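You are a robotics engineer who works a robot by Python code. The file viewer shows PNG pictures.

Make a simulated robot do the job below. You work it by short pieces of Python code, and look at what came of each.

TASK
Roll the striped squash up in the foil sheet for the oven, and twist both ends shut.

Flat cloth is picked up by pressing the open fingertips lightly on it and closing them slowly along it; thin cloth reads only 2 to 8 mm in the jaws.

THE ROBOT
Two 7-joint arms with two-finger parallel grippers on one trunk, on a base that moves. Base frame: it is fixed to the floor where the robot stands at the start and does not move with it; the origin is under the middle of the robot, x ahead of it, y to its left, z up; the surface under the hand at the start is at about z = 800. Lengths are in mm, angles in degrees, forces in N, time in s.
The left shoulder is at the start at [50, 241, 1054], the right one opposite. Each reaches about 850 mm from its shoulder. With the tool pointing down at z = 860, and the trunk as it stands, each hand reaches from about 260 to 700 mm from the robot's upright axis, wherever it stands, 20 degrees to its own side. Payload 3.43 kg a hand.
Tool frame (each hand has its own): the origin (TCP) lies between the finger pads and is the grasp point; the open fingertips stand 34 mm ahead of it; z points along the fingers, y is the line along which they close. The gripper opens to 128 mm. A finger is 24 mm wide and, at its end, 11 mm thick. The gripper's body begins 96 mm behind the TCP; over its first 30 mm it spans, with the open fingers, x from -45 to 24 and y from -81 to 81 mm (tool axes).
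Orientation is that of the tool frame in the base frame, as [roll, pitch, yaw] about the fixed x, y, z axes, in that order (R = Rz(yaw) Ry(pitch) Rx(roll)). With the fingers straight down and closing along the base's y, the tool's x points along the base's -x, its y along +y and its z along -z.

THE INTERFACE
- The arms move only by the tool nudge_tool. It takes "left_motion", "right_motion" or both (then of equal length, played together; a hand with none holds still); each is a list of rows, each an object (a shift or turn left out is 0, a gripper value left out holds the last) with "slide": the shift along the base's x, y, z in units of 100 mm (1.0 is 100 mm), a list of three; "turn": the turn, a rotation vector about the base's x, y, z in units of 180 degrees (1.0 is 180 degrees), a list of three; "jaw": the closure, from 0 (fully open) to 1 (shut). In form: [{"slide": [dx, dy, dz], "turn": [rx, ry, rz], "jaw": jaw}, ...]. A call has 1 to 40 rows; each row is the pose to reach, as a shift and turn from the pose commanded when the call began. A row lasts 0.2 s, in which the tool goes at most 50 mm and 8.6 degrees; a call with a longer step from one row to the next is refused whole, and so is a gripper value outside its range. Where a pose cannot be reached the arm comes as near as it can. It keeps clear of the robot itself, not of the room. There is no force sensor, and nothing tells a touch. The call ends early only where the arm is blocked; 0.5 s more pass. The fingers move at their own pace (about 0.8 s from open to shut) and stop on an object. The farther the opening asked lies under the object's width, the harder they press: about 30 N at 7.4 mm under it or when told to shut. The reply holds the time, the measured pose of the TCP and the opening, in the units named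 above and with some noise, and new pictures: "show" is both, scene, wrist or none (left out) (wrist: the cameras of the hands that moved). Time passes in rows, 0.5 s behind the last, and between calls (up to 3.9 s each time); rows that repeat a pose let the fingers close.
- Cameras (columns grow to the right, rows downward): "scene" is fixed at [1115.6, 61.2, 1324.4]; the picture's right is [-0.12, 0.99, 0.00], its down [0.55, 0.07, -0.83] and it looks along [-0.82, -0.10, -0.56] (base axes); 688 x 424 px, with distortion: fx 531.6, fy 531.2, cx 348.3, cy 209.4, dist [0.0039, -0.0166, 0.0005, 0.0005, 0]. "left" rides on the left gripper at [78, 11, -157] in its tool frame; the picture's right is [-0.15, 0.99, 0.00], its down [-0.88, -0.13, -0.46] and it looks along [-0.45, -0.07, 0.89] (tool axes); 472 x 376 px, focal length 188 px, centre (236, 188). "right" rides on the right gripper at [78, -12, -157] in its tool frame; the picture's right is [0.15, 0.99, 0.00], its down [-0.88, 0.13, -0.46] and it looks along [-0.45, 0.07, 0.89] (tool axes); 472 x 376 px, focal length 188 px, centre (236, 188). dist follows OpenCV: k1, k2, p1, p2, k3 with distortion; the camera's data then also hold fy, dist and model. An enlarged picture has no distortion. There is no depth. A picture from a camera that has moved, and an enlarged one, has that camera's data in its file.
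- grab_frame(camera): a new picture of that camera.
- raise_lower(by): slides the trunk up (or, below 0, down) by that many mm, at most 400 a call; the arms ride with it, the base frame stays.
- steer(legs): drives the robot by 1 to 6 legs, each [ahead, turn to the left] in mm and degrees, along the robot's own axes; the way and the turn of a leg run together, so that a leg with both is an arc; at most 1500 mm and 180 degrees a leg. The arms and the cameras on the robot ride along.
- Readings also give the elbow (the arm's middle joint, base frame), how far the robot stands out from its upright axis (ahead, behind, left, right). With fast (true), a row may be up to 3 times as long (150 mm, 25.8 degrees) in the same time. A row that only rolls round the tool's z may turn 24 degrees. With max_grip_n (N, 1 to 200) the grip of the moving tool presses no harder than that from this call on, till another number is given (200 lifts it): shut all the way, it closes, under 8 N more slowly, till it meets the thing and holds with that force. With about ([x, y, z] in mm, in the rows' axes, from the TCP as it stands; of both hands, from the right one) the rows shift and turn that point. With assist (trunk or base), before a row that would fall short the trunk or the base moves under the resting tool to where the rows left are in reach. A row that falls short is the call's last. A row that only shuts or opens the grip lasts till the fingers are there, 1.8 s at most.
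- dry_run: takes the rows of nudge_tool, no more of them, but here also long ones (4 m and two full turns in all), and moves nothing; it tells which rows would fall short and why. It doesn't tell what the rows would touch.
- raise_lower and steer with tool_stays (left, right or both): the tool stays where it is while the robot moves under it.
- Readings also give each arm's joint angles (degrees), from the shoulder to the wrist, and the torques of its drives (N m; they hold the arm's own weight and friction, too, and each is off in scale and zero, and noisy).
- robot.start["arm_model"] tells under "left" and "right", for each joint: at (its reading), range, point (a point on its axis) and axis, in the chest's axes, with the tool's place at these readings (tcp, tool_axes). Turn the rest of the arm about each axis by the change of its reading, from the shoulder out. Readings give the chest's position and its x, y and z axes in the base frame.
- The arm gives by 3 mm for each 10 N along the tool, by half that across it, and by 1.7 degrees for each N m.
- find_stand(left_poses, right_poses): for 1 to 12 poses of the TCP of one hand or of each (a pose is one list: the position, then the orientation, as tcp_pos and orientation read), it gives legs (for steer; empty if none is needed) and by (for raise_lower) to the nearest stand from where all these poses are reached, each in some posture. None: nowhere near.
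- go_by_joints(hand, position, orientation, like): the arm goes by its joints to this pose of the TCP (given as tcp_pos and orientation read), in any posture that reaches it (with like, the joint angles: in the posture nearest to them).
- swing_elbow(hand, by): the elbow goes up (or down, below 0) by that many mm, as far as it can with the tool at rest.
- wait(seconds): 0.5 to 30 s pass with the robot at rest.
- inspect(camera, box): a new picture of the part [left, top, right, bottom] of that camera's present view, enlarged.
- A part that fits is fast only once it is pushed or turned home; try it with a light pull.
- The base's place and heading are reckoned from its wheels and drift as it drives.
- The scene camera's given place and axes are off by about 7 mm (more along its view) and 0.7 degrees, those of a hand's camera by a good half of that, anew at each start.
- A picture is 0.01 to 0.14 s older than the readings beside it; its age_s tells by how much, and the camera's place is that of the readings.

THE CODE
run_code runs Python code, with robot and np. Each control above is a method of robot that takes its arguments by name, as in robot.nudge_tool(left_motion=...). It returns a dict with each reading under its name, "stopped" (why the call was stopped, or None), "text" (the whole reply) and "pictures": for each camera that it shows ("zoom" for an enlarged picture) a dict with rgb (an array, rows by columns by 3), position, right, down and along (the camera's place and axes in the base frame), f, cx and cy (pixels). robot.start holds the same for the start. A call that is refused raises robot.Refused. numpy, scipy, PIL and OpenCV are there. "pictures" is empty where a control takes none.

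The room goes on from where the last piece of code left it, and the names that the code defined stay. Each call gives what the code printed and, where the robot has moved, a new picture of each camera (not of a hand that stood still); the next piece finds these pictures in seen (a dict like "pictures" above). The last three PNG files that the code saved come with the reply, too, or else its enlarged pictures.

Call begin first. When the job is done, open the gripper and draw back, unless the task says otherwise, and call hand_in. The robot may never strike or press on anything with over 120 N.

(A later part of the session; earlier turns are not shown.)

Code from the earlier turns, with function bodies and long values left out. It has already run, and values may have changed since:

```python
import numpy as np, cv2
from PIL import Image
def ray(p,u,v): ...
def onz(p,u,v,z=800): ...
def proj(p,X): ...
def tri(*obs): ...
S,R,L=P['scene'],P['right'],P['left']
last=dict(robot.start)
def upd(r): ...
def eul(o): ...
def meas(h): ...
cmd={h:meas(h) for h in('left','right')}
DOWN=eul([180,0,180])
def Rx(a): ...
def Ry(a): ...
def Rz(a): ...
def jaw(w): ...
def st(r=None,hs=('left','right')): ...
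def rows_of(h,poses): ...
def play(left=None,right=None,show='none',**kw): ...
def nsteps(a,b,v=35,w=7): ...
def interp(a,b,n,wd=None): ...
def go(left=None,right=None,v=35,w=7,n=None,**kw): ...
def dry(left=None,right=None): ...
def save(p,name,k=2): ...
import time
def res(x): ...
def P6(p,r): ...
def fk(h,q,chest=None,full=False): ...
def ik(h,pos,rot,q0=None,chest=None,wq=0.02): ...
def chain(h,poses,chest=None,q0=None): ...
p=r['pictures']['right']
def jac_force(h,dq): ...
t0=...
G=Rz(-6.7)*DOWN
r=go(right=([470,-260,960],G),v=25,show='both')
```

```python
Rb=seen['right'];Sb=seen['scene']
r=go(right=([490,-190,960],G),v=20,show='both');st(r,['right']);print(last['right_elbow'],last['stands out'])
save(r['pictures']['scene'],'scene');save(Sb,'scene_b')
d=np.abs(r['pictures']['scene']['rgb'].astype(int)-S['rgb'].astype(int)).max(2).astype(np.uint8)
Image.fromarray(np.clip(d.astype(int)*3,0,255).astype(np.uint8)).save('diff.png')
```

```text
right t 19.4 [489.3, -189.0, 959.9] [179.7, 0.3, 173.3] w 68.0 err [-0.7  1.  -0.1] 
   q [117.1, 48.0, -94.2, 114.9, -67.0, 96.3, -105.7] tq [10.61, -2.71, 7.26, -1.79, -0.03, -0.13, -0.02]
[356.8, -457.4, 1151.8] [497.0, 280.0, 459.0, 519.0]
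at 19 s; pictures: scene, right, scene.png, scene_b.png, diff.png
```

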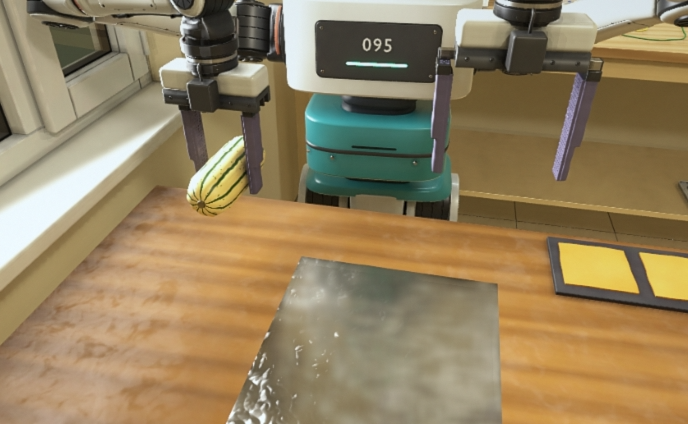

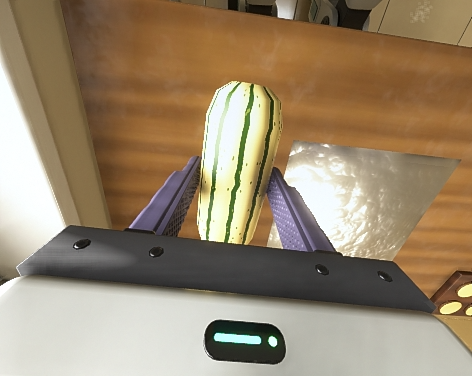

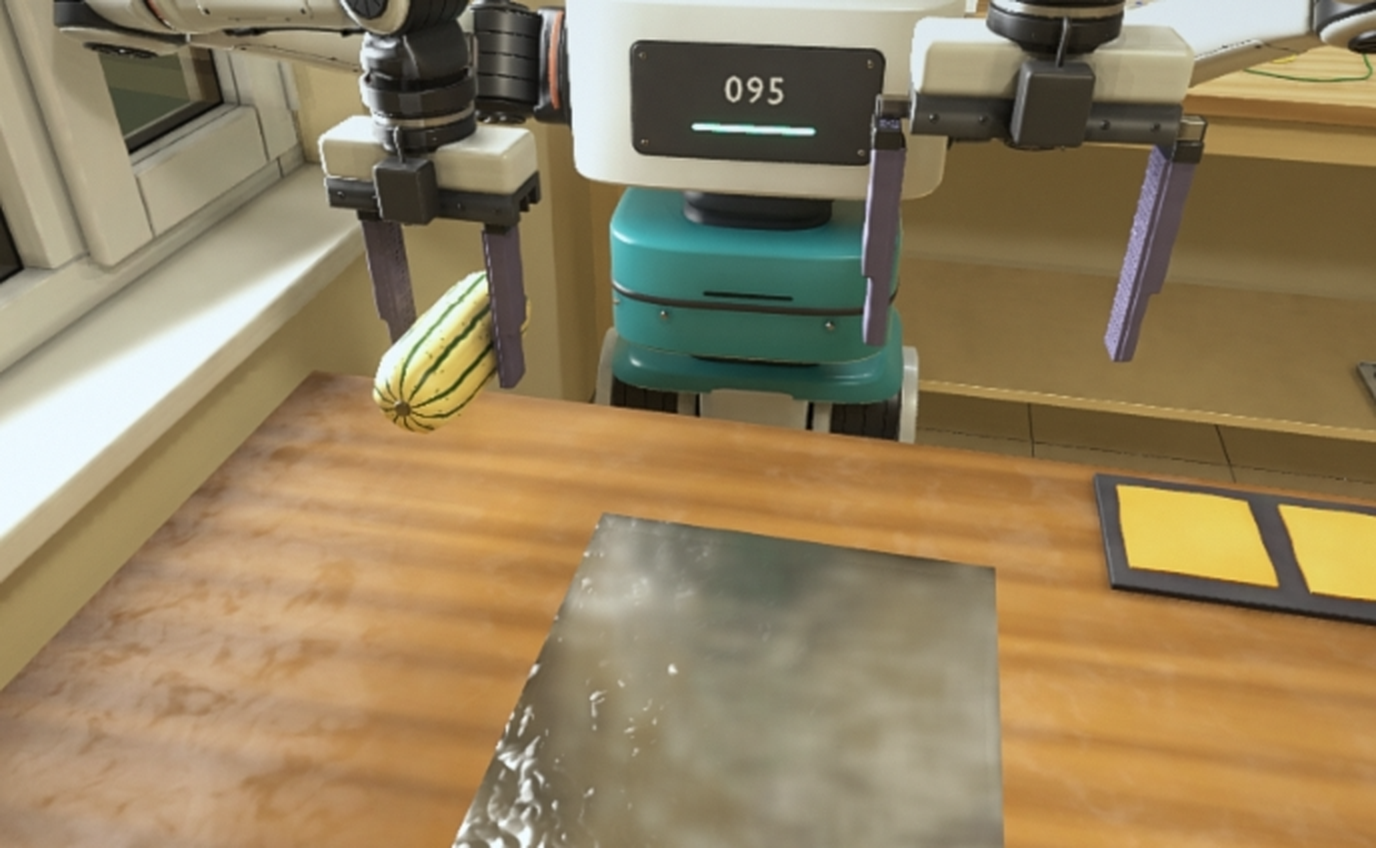

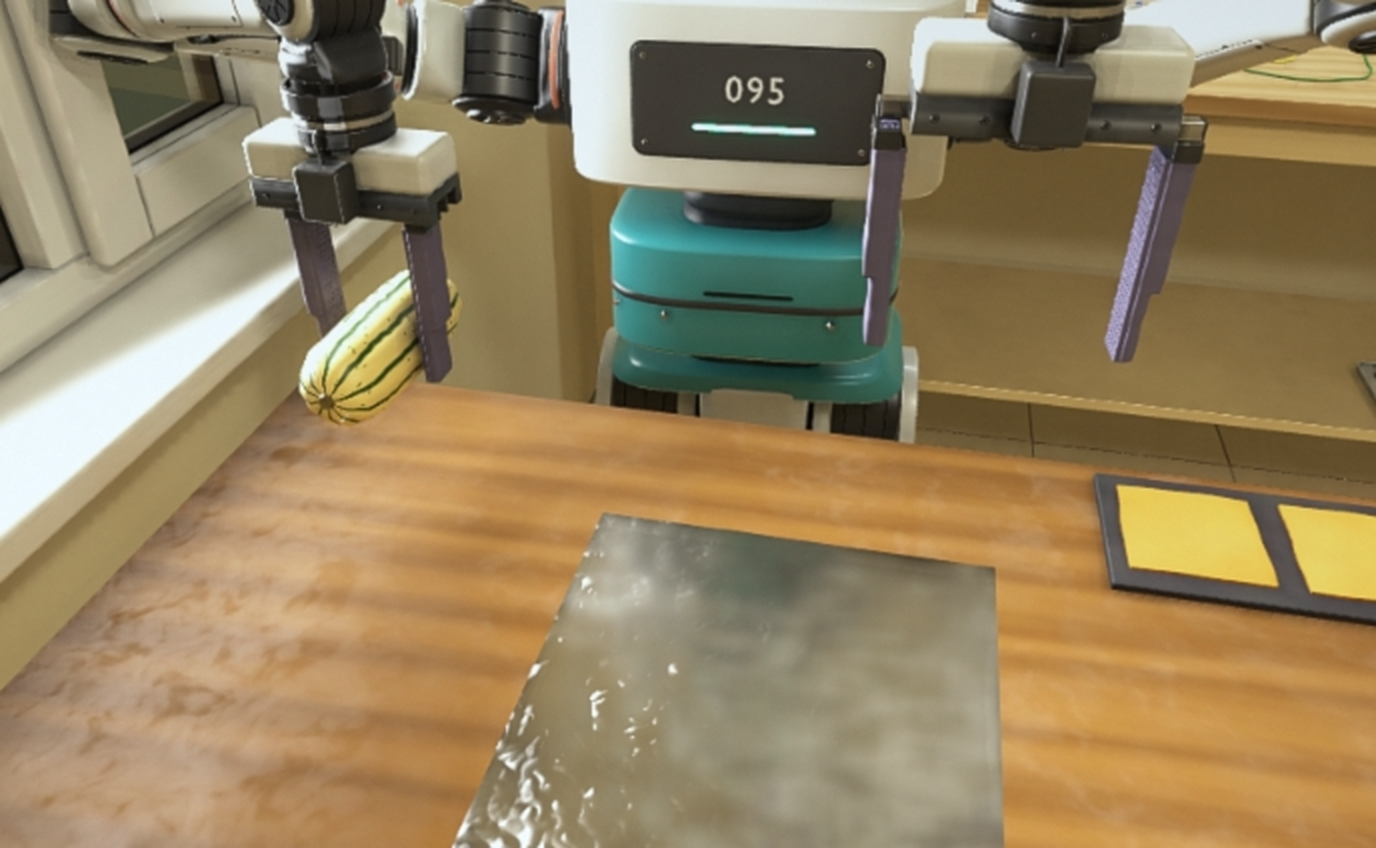

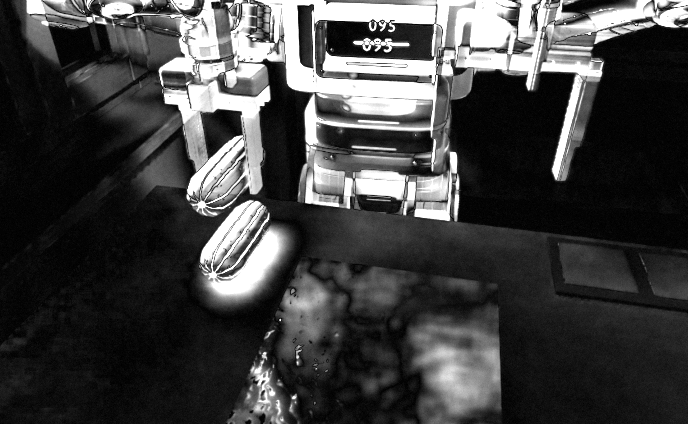

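```python
print('tray corner',onz(S,555,293,803))
def touch(h,x,y,rot,zs,fmax=3.0,verbose=True):
    t0=None
    for z in zs:
        r=go(**{h:([x,y,z],rot)});tq=np.array(last[h+'_joint torques'])
        if t0 is None:t0=tq
        F=jac_force(h,tq-t0)
        if verbose:print(z,last[h+'_tcp_pos'],last[h+'_orientation'],F)
        if r['stopped'] or -F[2]>fmax: break
    return r
GL=Rz(-5)*DOWN
r=go(left=([690,41,900],GL),v=30);st(r,['left'])
r=go(left=([690,41,848],GL),v=15)
r=touch('left',690,41,GL,[843,840,838,837,836,835,834,833,832.5])
```

```text
tray corner [522.1 284.  803. ]
left t 22.1 [690.9, 42.3, 897.3] [179.8, 0.2, 175.2] w 127.9 err [ 0.9  1.3 -2.7] 
   q [102.5, 2.8, -98.7, 47.8, -75.5, 92.5, -140.4] tq [17.72, 0.84, 4.53, -1.61, 0.03, -0.03, -0.11]
843 [690.5, 40.6, 842.7] [179.8, 0.2, 175.3] [0. 0. 0.]
840 [691.1, 40.7, 840.1] [179.8, 0.2, 175.2] [-0.5  0.2 -0.2]
838 [691.0, 41.0, 836.5] [179.8, 0.2, 175.3] [ 0.1  0.5 -0.1]
837 [691.1, 41.0, 836.5] [179.8, 0.2, 175.3] [-0.1 -0.3 -0.8]
836 [691.7, 42.1, 834.3] [179.9, 0.2, 175.2] [-0.1 -0.2 -0.4]
835 [691.8, 42.0, 834.2] [179.9, 0.2, 175.3] [ 0.5 -0.2 -2.4]
834 [691.8, 42.0, 834.1] [180.0, 0.1, 175.4] [ 0.5 -0.7 -5.1]
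at 27 s; pictures: scene, left
```

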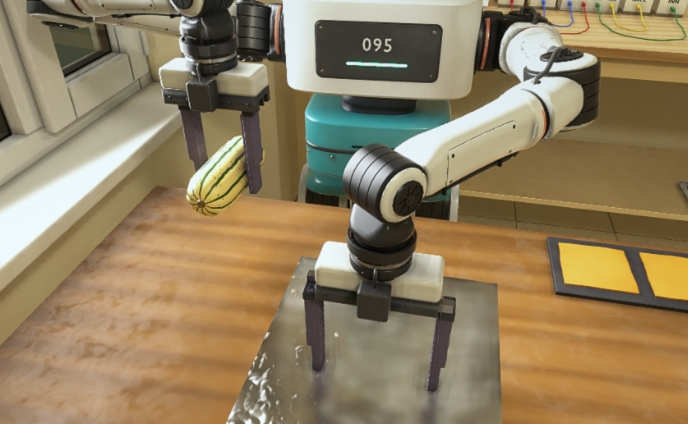

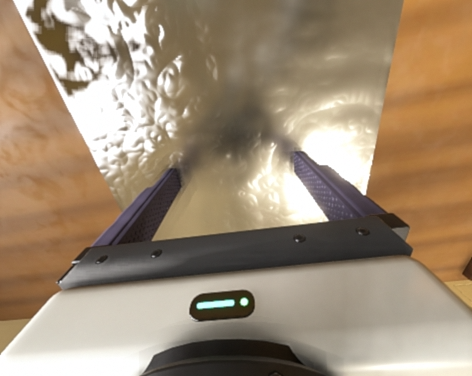

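```python
t_=time.time()
r=go(left=([672,34,834],Rz(7)*DOWN),v=4,w=2,show='both');st(r,['left']);print(time.time()-t_)
save(r['pictures']['scene'],'scene')
```

```text
left t 28.2 [673.9, 34.8, 834.8] [180.0, 0.3, -173.1] w 127.8 err [1.9 0.8 0.8] 
   q [98.6, 5.7, -102.9, 57.7, -76.5, 84.4, -122.8] tq [15.52, 0.1, 4.31, -0.2, 0.27, -0.17, 0.01]
23.70689558982849
at 28 s; pictures: scene, left, scene.png
```

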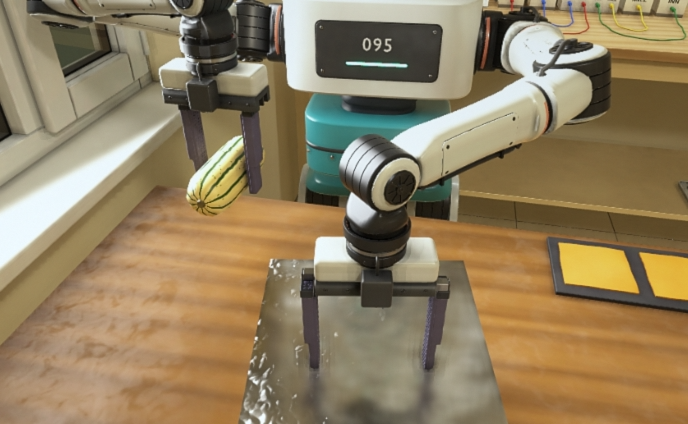

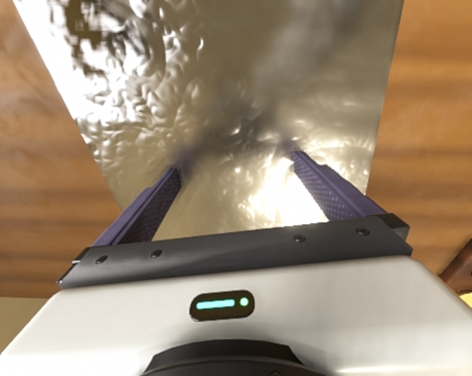

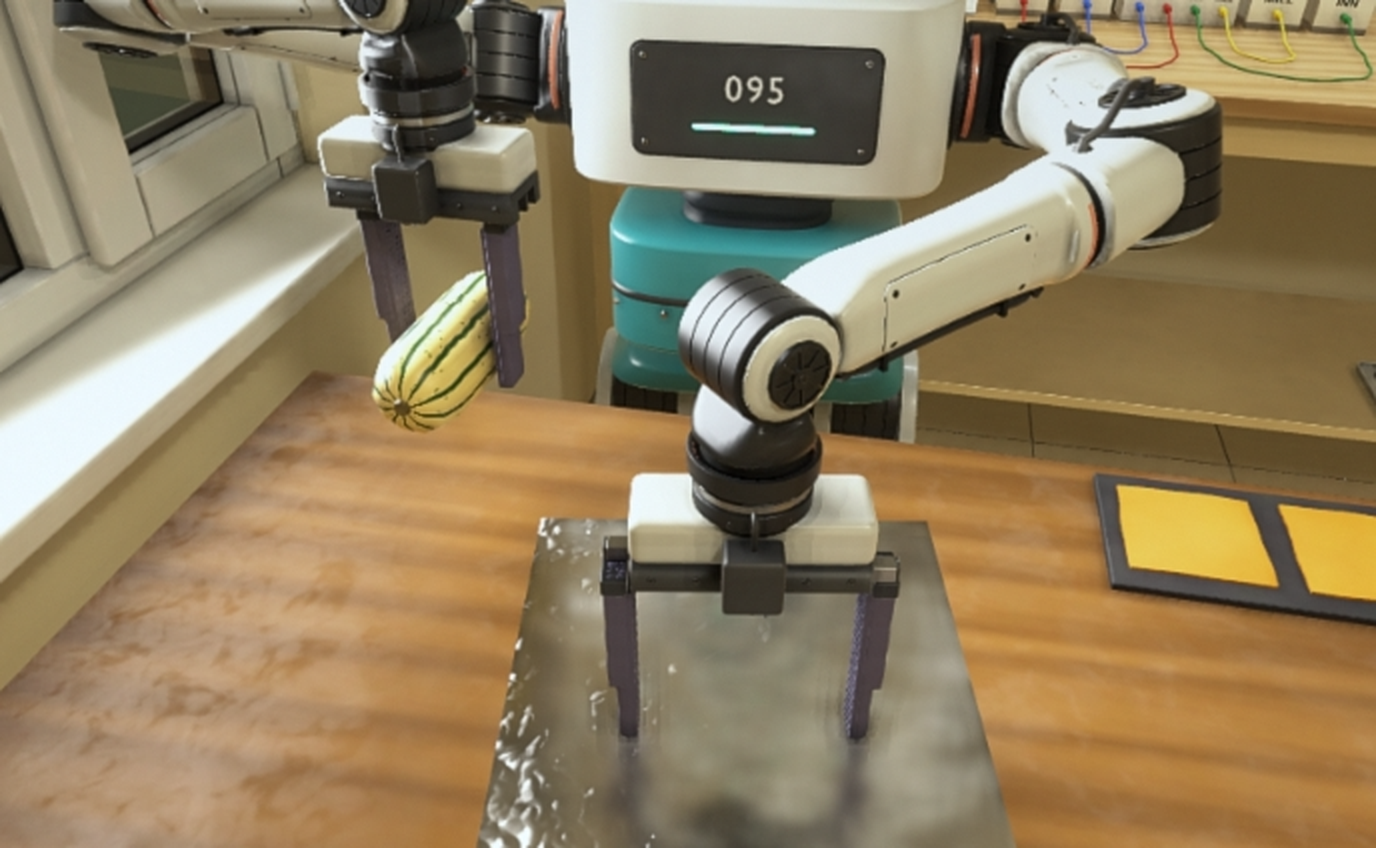

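```python
t_=time.time()
r=go(left=([630,15,833.7],Rz(48)*DOWN),v=6,w=3,show='scene');st(r,['left']);save(r['pictures']['scene'],'scene_b',1)
r=go(left=([582,25,833.5],Rz(90)*DOWN),v=6,w=3,show='both');st(r,['left']);print(time.time()-t_)
save(r['pictures']['scene'],'scene')
```

```text
left t 31.4 [631.7, 15.7, 835.2] [-180.0, 0.2, -131.7] w 127.9 err [1.7 0.7 1.5] 
   q [101.2, 7.4, -104.5, 69.6, -75.1, 82.0, -72.2] tq [14.57, -0.07, 4.74, -1.05, 0.2, 0.11, -0.08]
left t 34.5 [583.6, 26.2, 834.6] [-179.9, 0.0, -90.1] w 127.8 err [1.6 1.2 1.1] 
   q [106.0, 12.8, -108.1, 85.1, -72.8, 77.4, -22.2] tq [13.94, 0.8, 4.58, -1.17, 0.24, -0.05, 0.03]
113.66020607948303
at 35 s; pictures: scene, left, scene_b.png, scene.png
```

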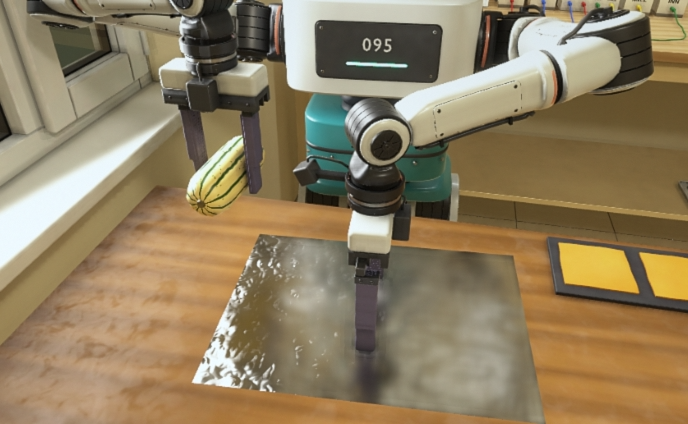

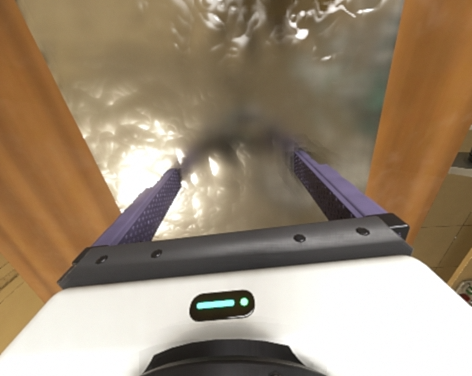

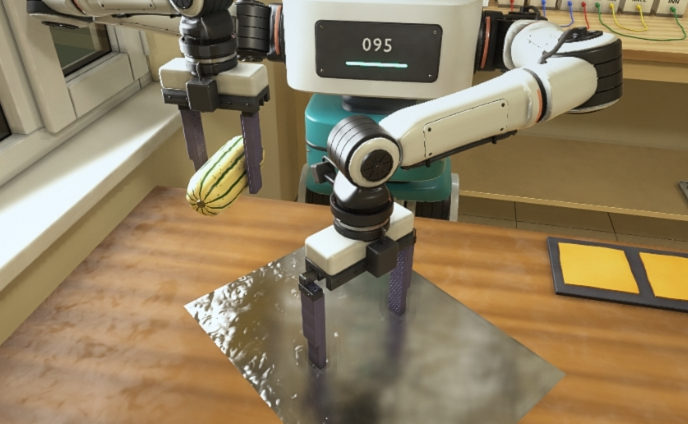

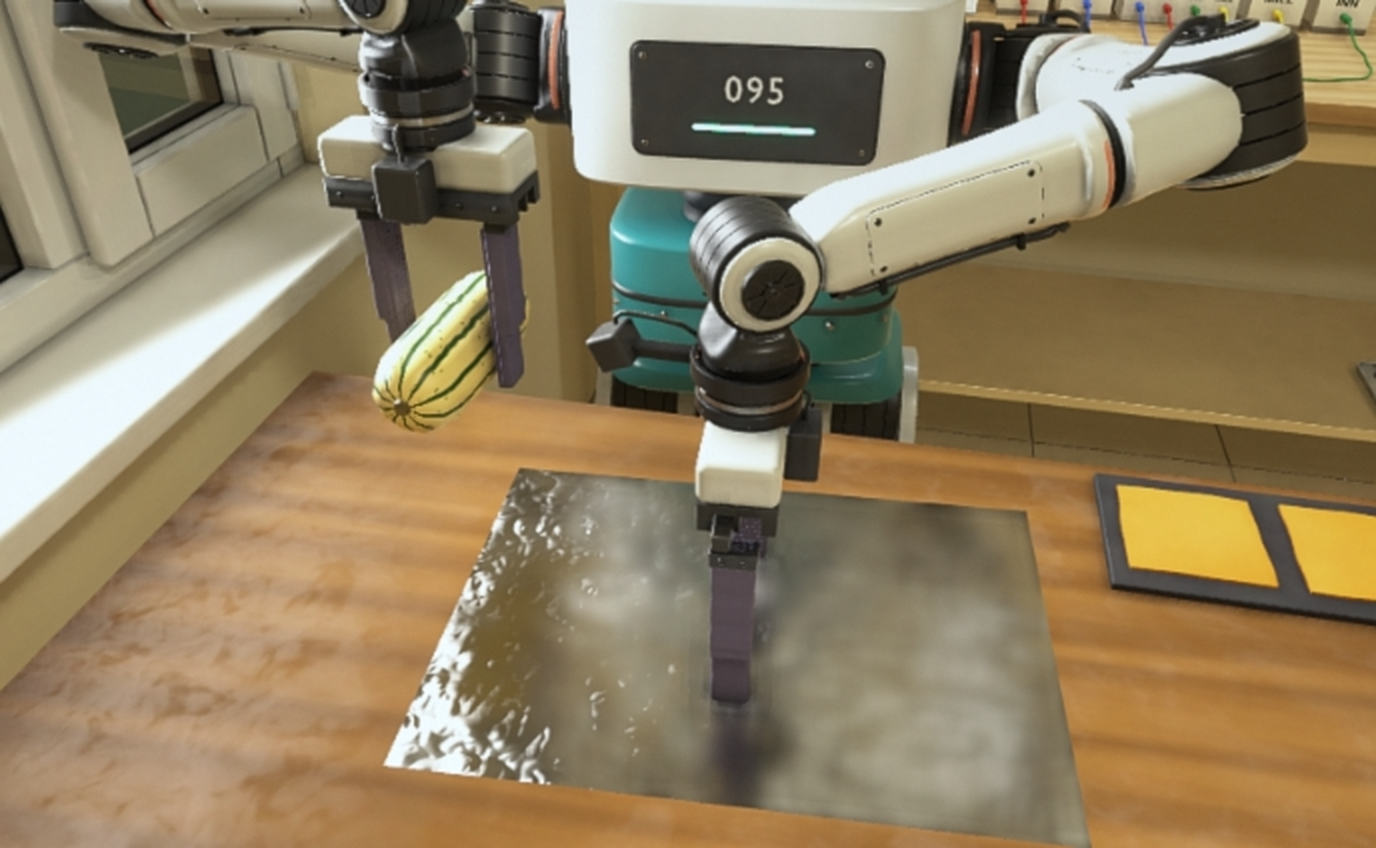

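```python
p=seen['scene']
C=[onz(p,*uv) for uv in[(260,234),(513.5,255.5),(546,428),(192,383)]];print(np.array(C),np.mean(C,0))
r=go(left=([582,25,860],None),v=8)
r=go(left=([560,230,960],None),v=35,show='both');st(r,['left'])
p=r['pictures']['scene'];save(p,'scene')
```

```text
[[ 432.6 -170.5  800. ]
 [ 438.7  237.7  800. ]
 [ 741.8  233.2  800. ]
 [ 732.3 -173.7  800. ]] [586.3  31.7 800. ]
left t 38.2 [560.2, 229.9, 958.8] [-179.8, -0.1, -90.1] w 127.9 err [ 0.2 -0.1 -1.2] 
   q [121.3, 46.1, -105.8, 99.1, -67.8, 93.8, -39.4] tq [12.49, -2.96, 6.06, -2.02, -0.06, 0.0, -0.03]
at 38 s; pictures: scene, left, scene.png
```

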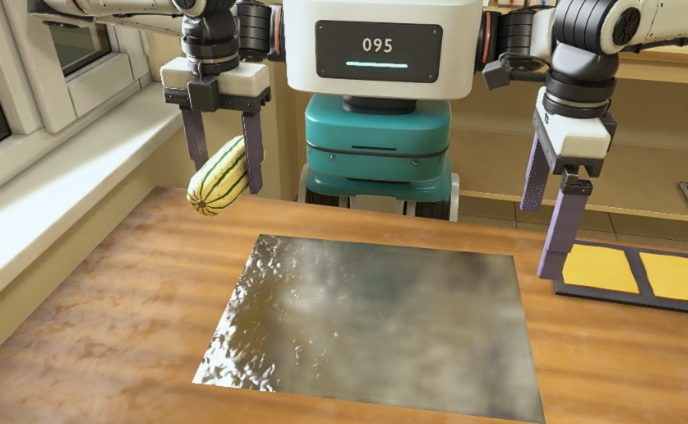

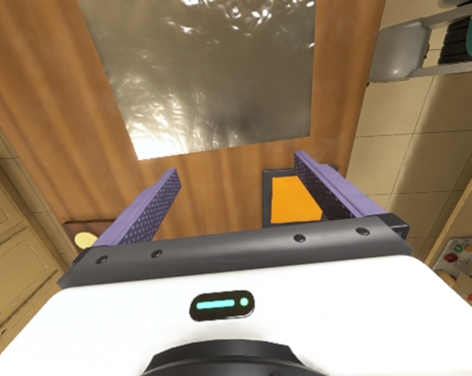

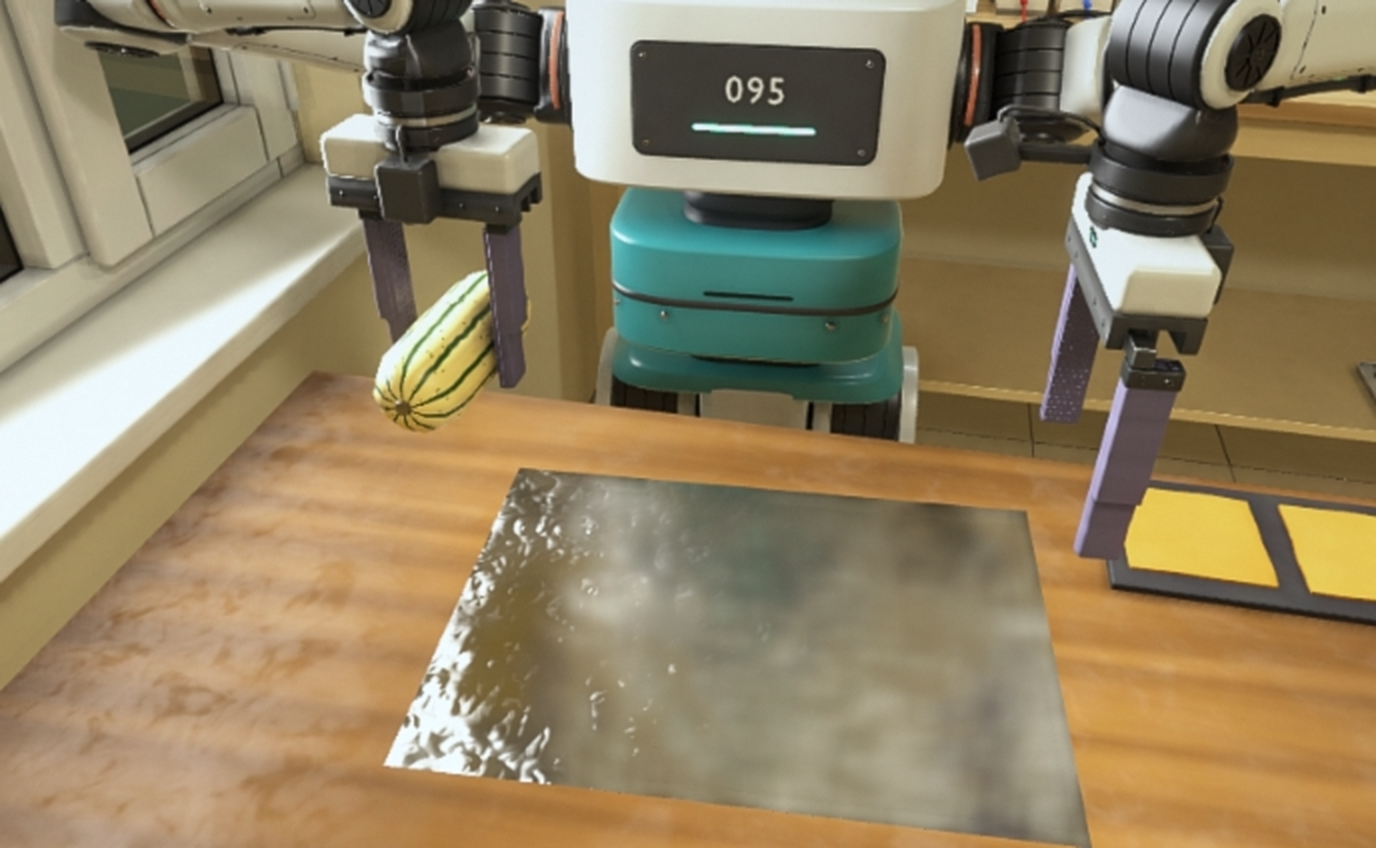

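```python
r=go(left=([600,300,1000],None),v=35)
GR=Rz(-91)*DOWN
chain('right',[([520,-80,930],Rz(-45)*DOWN),([546,33,880],GR)])
r=go(right=([520,-80,930],Rz(-45)*DOWN),v=25,w=7);print(last['right_elbow'])
r=go(right=([546,33,870],GR),v=25,w=7,show='both');st(r,['right']);print(last['right_elbow'])
save(r['pictures']['scene'],'scene')
```

```text
right [520 -80 930] q [115.8  26.5 -99.7 102.7 -67.1  87.3 -61.3] err 0.0 elbow [ 417.9 -362.8 1172.1]
right [546  33 880] q [ 112.5    4.5 -106.1   84.2  -65.8   79.2  -14.8] err 0.0 elbow [ 447.8 -247.1 1164.3]
[418.3, -357.7, 1176.7]
right t 42.8 [544.9, 34.1, 869.1] [179.8, -0.1, 89.3] w 68.0 err [-1.1  1.1 -0.9] 
   q [111.3, 4.5, -106.8, 85.0, -67.0, 77.8, -14.3] tq [14.29, 0.94, 7.39, -1.9, -0.05, -0.04, -0.03]
[451.5, -251.1, 1163.4]
at 43 s; pictures: scene, right, left, scene.png
```

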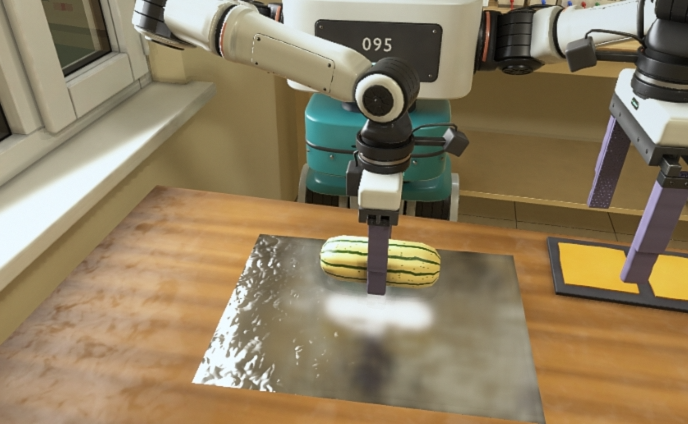

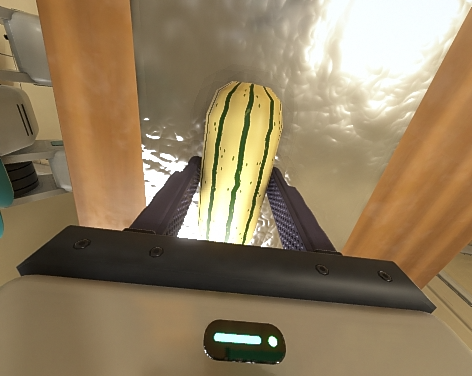

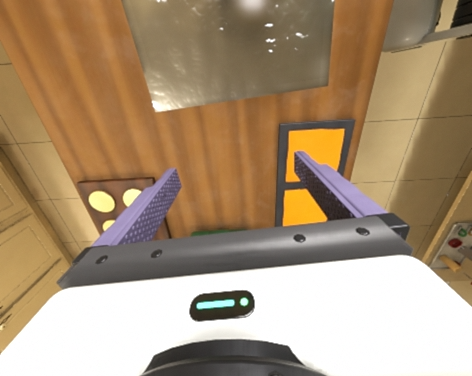

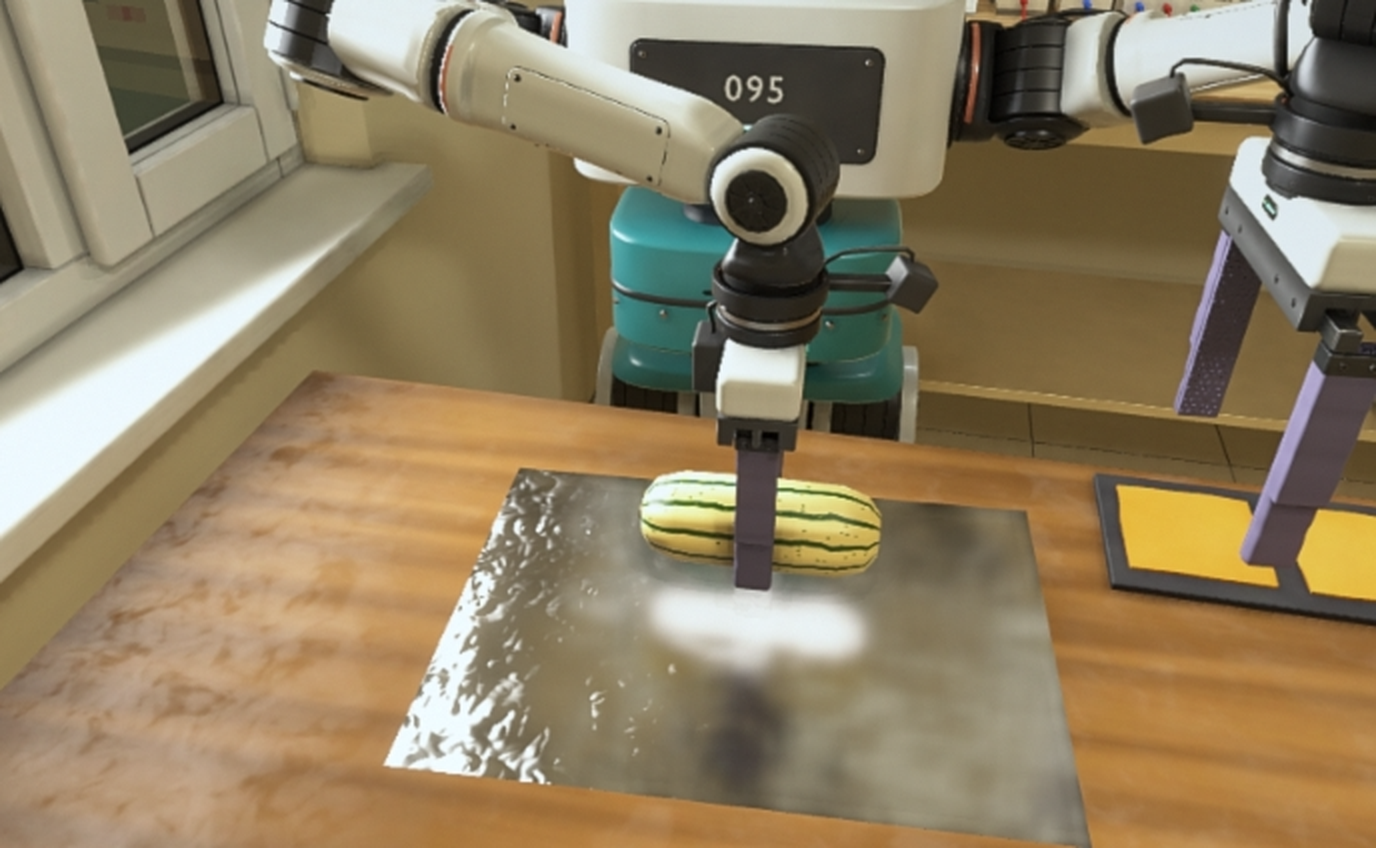

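```python
p=seen['scene'];A=onz(p,320,257,859);B=onz(p,441,265,859);print(A,B,(A+B)/2)
yc=34.1+(31.7-(A[1]+B[1])/2);print(yc)
r=go(right=([546,yc,852],GR),v=10)
r=touch('right',546,yc,GR,[850,847,845.5,844.5,843.5],fmax=2.5)
r=play(right=[(cmd['right'][0],GR,w) for w in(66,70,74,78,82,88)],show='both');st(r,['right'])
```

```text
[551.3 -48.2 859. ] [548.  117.6 859. ] [549.6  34.7 859. ]
31.104385855735774
850 [545.9, 31.6, 850.6] [179.9, -0.1, 89.4] [0. 0. 0.]
847 [545.1, 31.5, 845.7] [179.8, 0.0, 89.4] [-0.4 -0.1  0.1]
845.5 [545.5, 31.2, 845.2] [179.8, -0.1, 89.4] [ 0.2 -0.4 -0.5]
844.5 [546.5, 31.5, 845.3] [179.8, -0.1, 89.4] [ 0.3  0.4 -3.2]
right t 48.5 [544.8, 32.7, 844.3] [179.9, 0.1, 89.3] w 87.9 err [-1.2  1.6 -0.2] 
   q [110.2, 4.2, -109.5, 85.9, -68.0, 74.7, -14.0] tq [12.6, 0.19, 6.08, -1.58, -0.05, -0.11, 0.03]
at 49 s; pictures: scene, right
```

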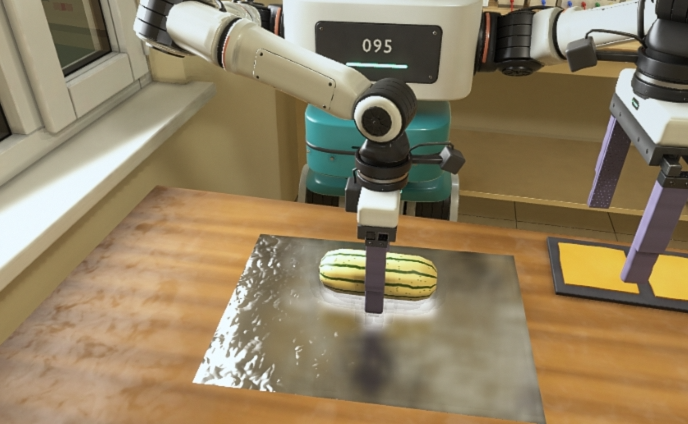

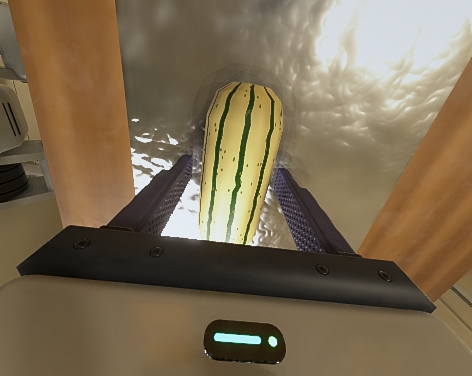

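```python
r=go(right=([546,31,930],GR),v=25)
GL=Rz(89)*DOWN
r=go(right=([640,-85,900],GR,32),left=([660,150,920],GL,32),v=35);st(r)
dry(left=[([719,147,860],GL),([719,147,833],GL)],right=[([716,-85,860],GR),([716,-85,833],GR)])
```

```text
left t 52.0 [660.1, 149.0, 917.7] [-179.9, 0.0, -91.0] w 31.5 err [ 0.1 -1.  -2.3] 
   q [111.1, 23.4, -106.7, 71.1, -69.3, 89.0, -46.5] tq [16.88, -0.18, 5.91, -1.34, 0.04, -0.09, -0.09]
right t 52.0 [638.7, -84.9, 899.4] [179.8, 0.1, 89.1] w 34.1 err [-1.3  0.1 -0.6] 
   q [111.0, 16.6, -108.3, 73.7, -67.5, 84.8, -36.2] tq [14.01, -1.37, 6.17, -1.73, 0.03, -0.01, -0.02]
every row is in reach
at 52 s; pictures: scene, right, left
```

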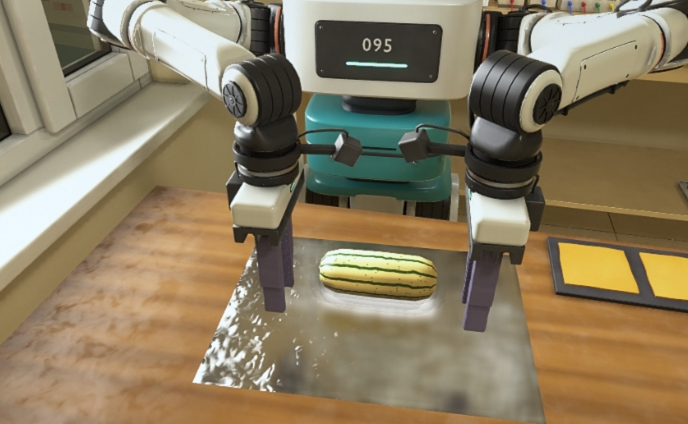

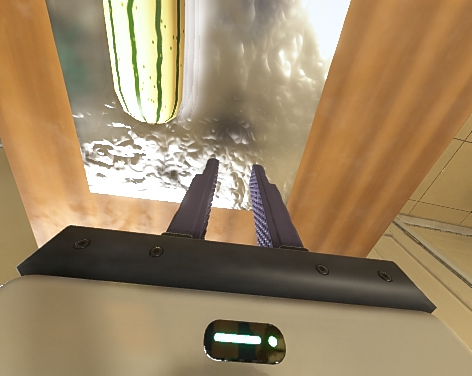

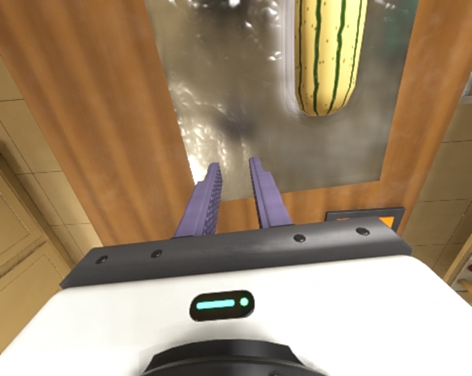

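```python
p=seen['right'];print(onz(p,350,5),onz(p,300,160))
p=seen['left'];print(onz(p,145,5),onz(p,185,160))
r=go(right=([713,-76,842],GR,32),left=([716,139,842],GL,32),v=20,show='both');st(r)
save(r['pictures']['scene'],'scene')
z1=robot.inspect(camera='right',box=[176,120,296,216])['pictures']['zoom'];save(z1,'zr',1.5)
z2=robot.inspect(camera='left',box=[176,120,296,216])['pictures']['zoom'];save(z2,'zl',1.5)
```

```text
[736.3  87.6 800. ] [732.5 -79.8 800. ]
[732.1 -29.  800. ] [739.7 149.8 800. ]
left t 54.2 [716.4, 139.3, 840.1] [-179.9, 0.0, -91.0] w 31.5 err [ 0.4  0.3 -1.9] 
   q [100.2, 13.6, -108.0, 51.3, -72.5, 84.2, -55.9] tq [18.67, 0.28, 4.72, -1.28, 0.04, -0.08, -0.06]
right t 54.2 [713.7, -75.3, 840.7] [179.7, 0.0, 89.1] w 32.2 err [ 0.7  0.7 -1.3] 
   q [100.1, 4.3, -109.3, 45.5, -70.0, 84.0, -50.6] tq [15.45, -1.26, 4.54, -1.56, -0.03, -0.02, 0.01]
at 54 s; pictures: scene, right, left, scene.png, zr.png, zl.png
```

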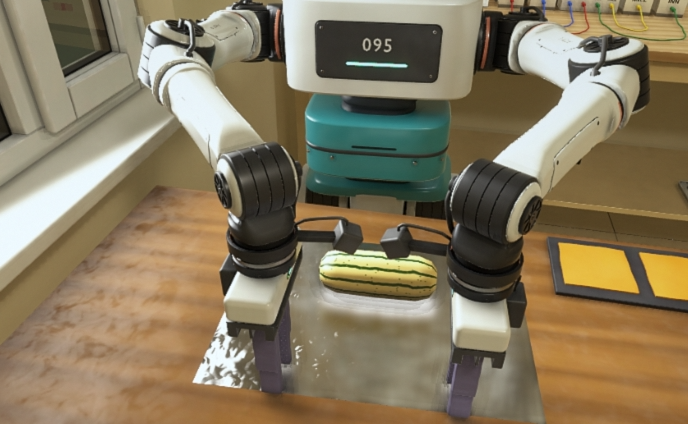

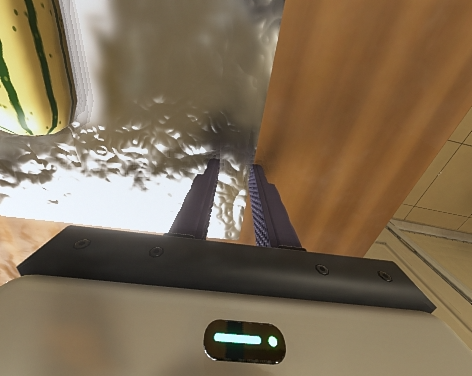

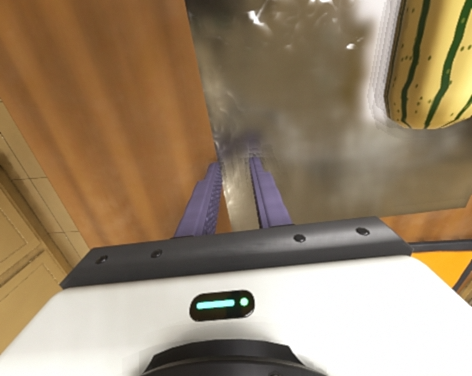

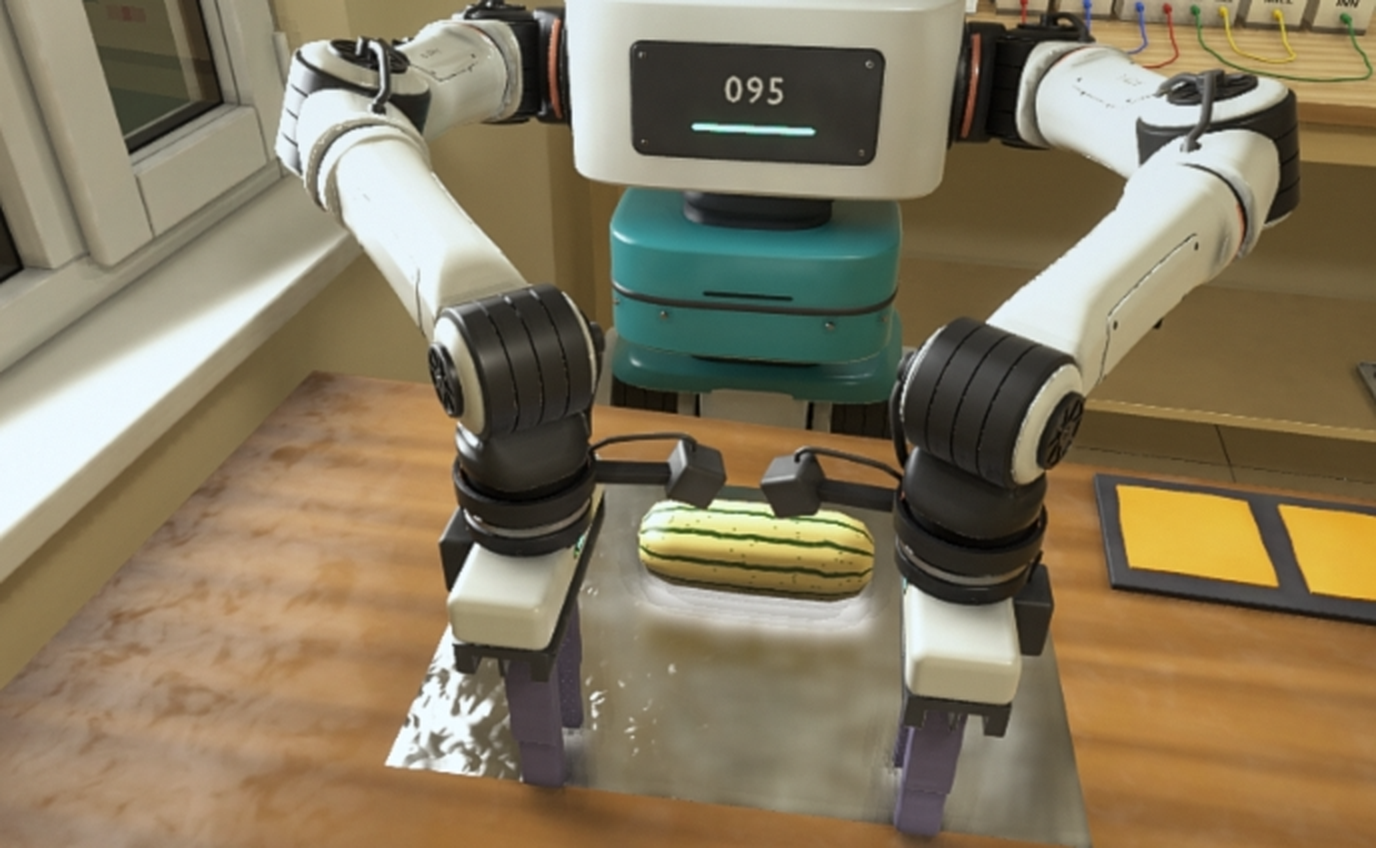

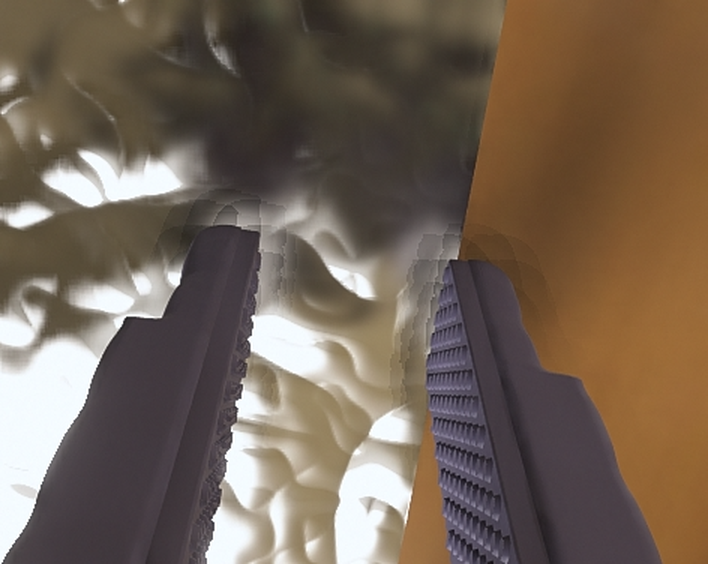

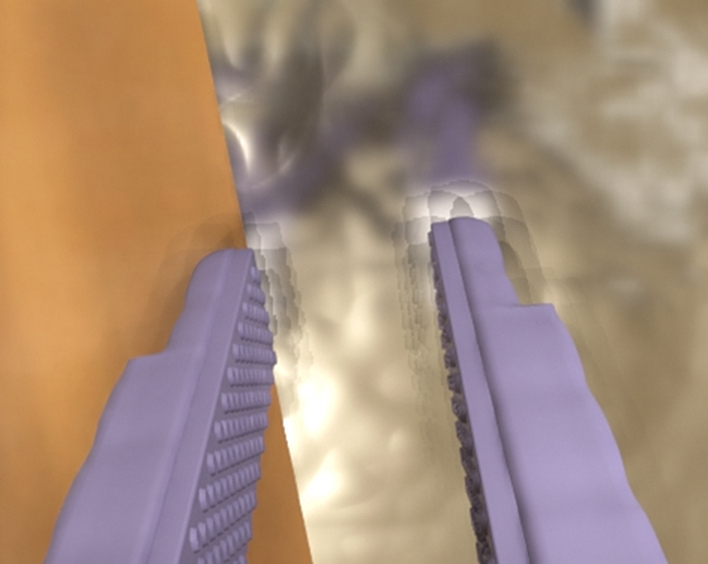

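```python
def tq(h): return np.array(last[h+'_joint torques'])
pos={'right':np.array([710.5,-76,839.]),'left':np.array([713.3,139,839.])};rot={'right':GR,'left':GL}
r=go(right=(pos['right'],GR),left=(pos['left'],GL));st(r)
T0={h:tq(h) for h in pos};done={h:False for h in pos}
for z in[837,836,835,834.3,833.6,833]:
    for h in pos:
        if not done[h]:pos[h][2]=z
    r=go(right=(pos['right'].copy(),GR),left=(pos['left'].copy(),GL))
    for h in pos:
        F=jac_force(h,tq(h)-T0[h]);print(z,h,last[h+'_tcp_pos'],F)
        if -F[2]>2.5:done[h]=True
    if all(done.values()):break
```

```text
left t 54.9 [713.8, 139.1, 836.3] [-179.9, 0.0, -90.9] w 31.5 err [ 0.5  0.1 -2.7] 
   q [100.1, 14.3, -108.1, 52.8, -72.7, 83.7, -55.1] tq [18.62, -0.62, 4.98, -1.86, 0.02, -0.17, -0.09]
right t 54.9 [710.6, -73.3, 838.8] [179.7, 0.1, 89.1] w 32.2 err [ 0.1  2.7 -0.2] 
   q [100.2, 4.9, -109.4, 47.1, -70.2, 83.5, -49.7] tq [15.28, -1.35, 4.6, -1.71, -0.01, -0.05, -0.02]
837 right [710.7, -74.2, 837.7] [-0.8 -0.6  0.5]
837 left [714.2, 139.9, 835.1] [-0.2  0.  -0.2]
836 right [709.6, -75.3, 836.6] [-0.6 -0.8  0.5]
836 left [714.2, 139.9, 835.0] [-0.2  0.4 -2.6]
835 right [709.8, -74.4, 835.4] [-0.7 -0.9  0.4]
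835 left [714.1, 139.9, 835.0] [-0.5 -0.2 -3.1]
834.3 right [709.8, -74.9, 835.3] [-0.7 -2.  -1. ]
834.3 left [714.0, 139.9, 835.0] [-1.   0.6 -2.6]
833.6 right [709.8, -74.8, 835.3] [ 0.1 -0.7 -3.8]
833.6 left [713.9, 139.9, 835.0] [-1.7  0.8 -2.6]
at 57 s; pictures: scene, right, left
```

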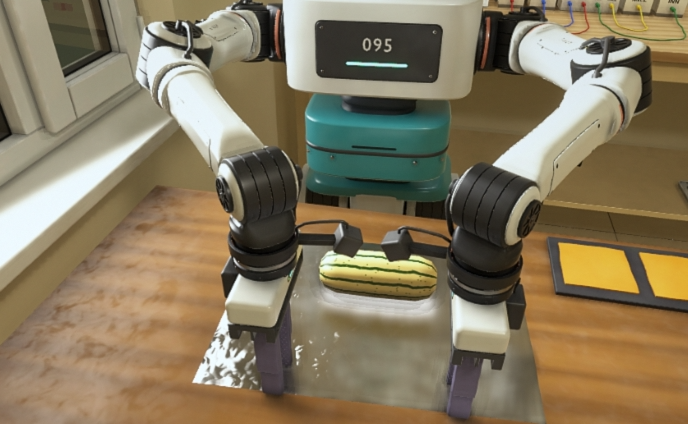

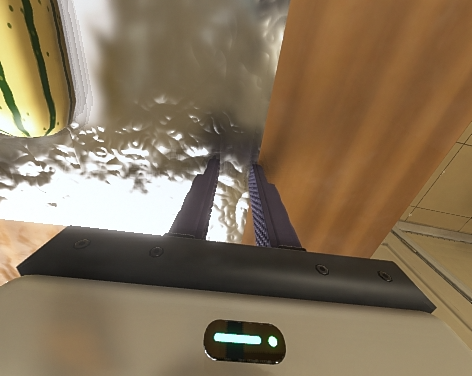

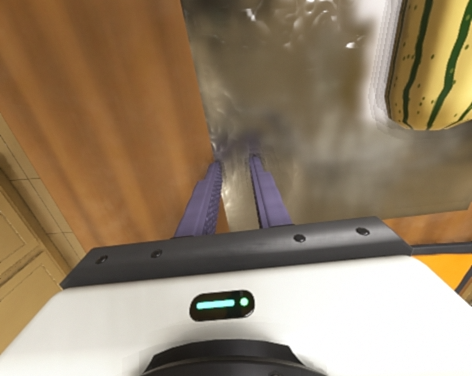

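```python
pos['left'][2]=835.5
def closerows(h,ws,w0=32):
    return [(pos[h]+np.array([-(w0-w)/2,0,0]),rot[h],w) for w in ws]
ws=[28,24,20,16]
r=play(left=closerows('left',ws),right=closerows('right',ws),show='both',max_grip_n=25);st(r)
def zooms(box=(176,110,296,206),k=1.3):
    a=robot.inspect(camera='right',box=list(box))['pictures']['zoom'];b=robot.inspect(camera='left',box=list(box))['pictures']['zoom']
    Image.fromarray(np.hstack([a['rgb'],b['rgb']])).resize((int(944*k),int(a['rgb'].shape[0]*k)),Image.LANCZOS).save('zz.png');return a,b
def zs(box,name='zs',k=1.6):
    a=robot.inspect(camera='scene',box=list(box))['pictures']['zoom'];save(a,name,k);return a
zooms();Z=zs((180,300,560,424))
```

```text
left t 58.1 [705.3, 138.5, 834.7] [-179.9, 0.0, -90.9] w 15.6 err [ 0.  -0.5 -0.8] 
   q [100.4, 15.6, -108.2, 56.0, -73.0, 83.1, -53.2] tq [16.73, 0.17, 4.7, -0.84, 0.15, 0.03, -0.09]
right t 58.1 [702.4, -73.6, 834.1] [179.7, 0.3, 89.0] w 15.5 err [-0.1  2.4  0.5] 
   q [100.5, 6.4, -109.6, 50.9, -70.6, 82.6, -47.4] tq [13.9, -0.78, 3.83, -0.51, 0.03, -0.02, 0.08]
at 58 s; pictures: scene, right, left, zz.png, zs.png
```

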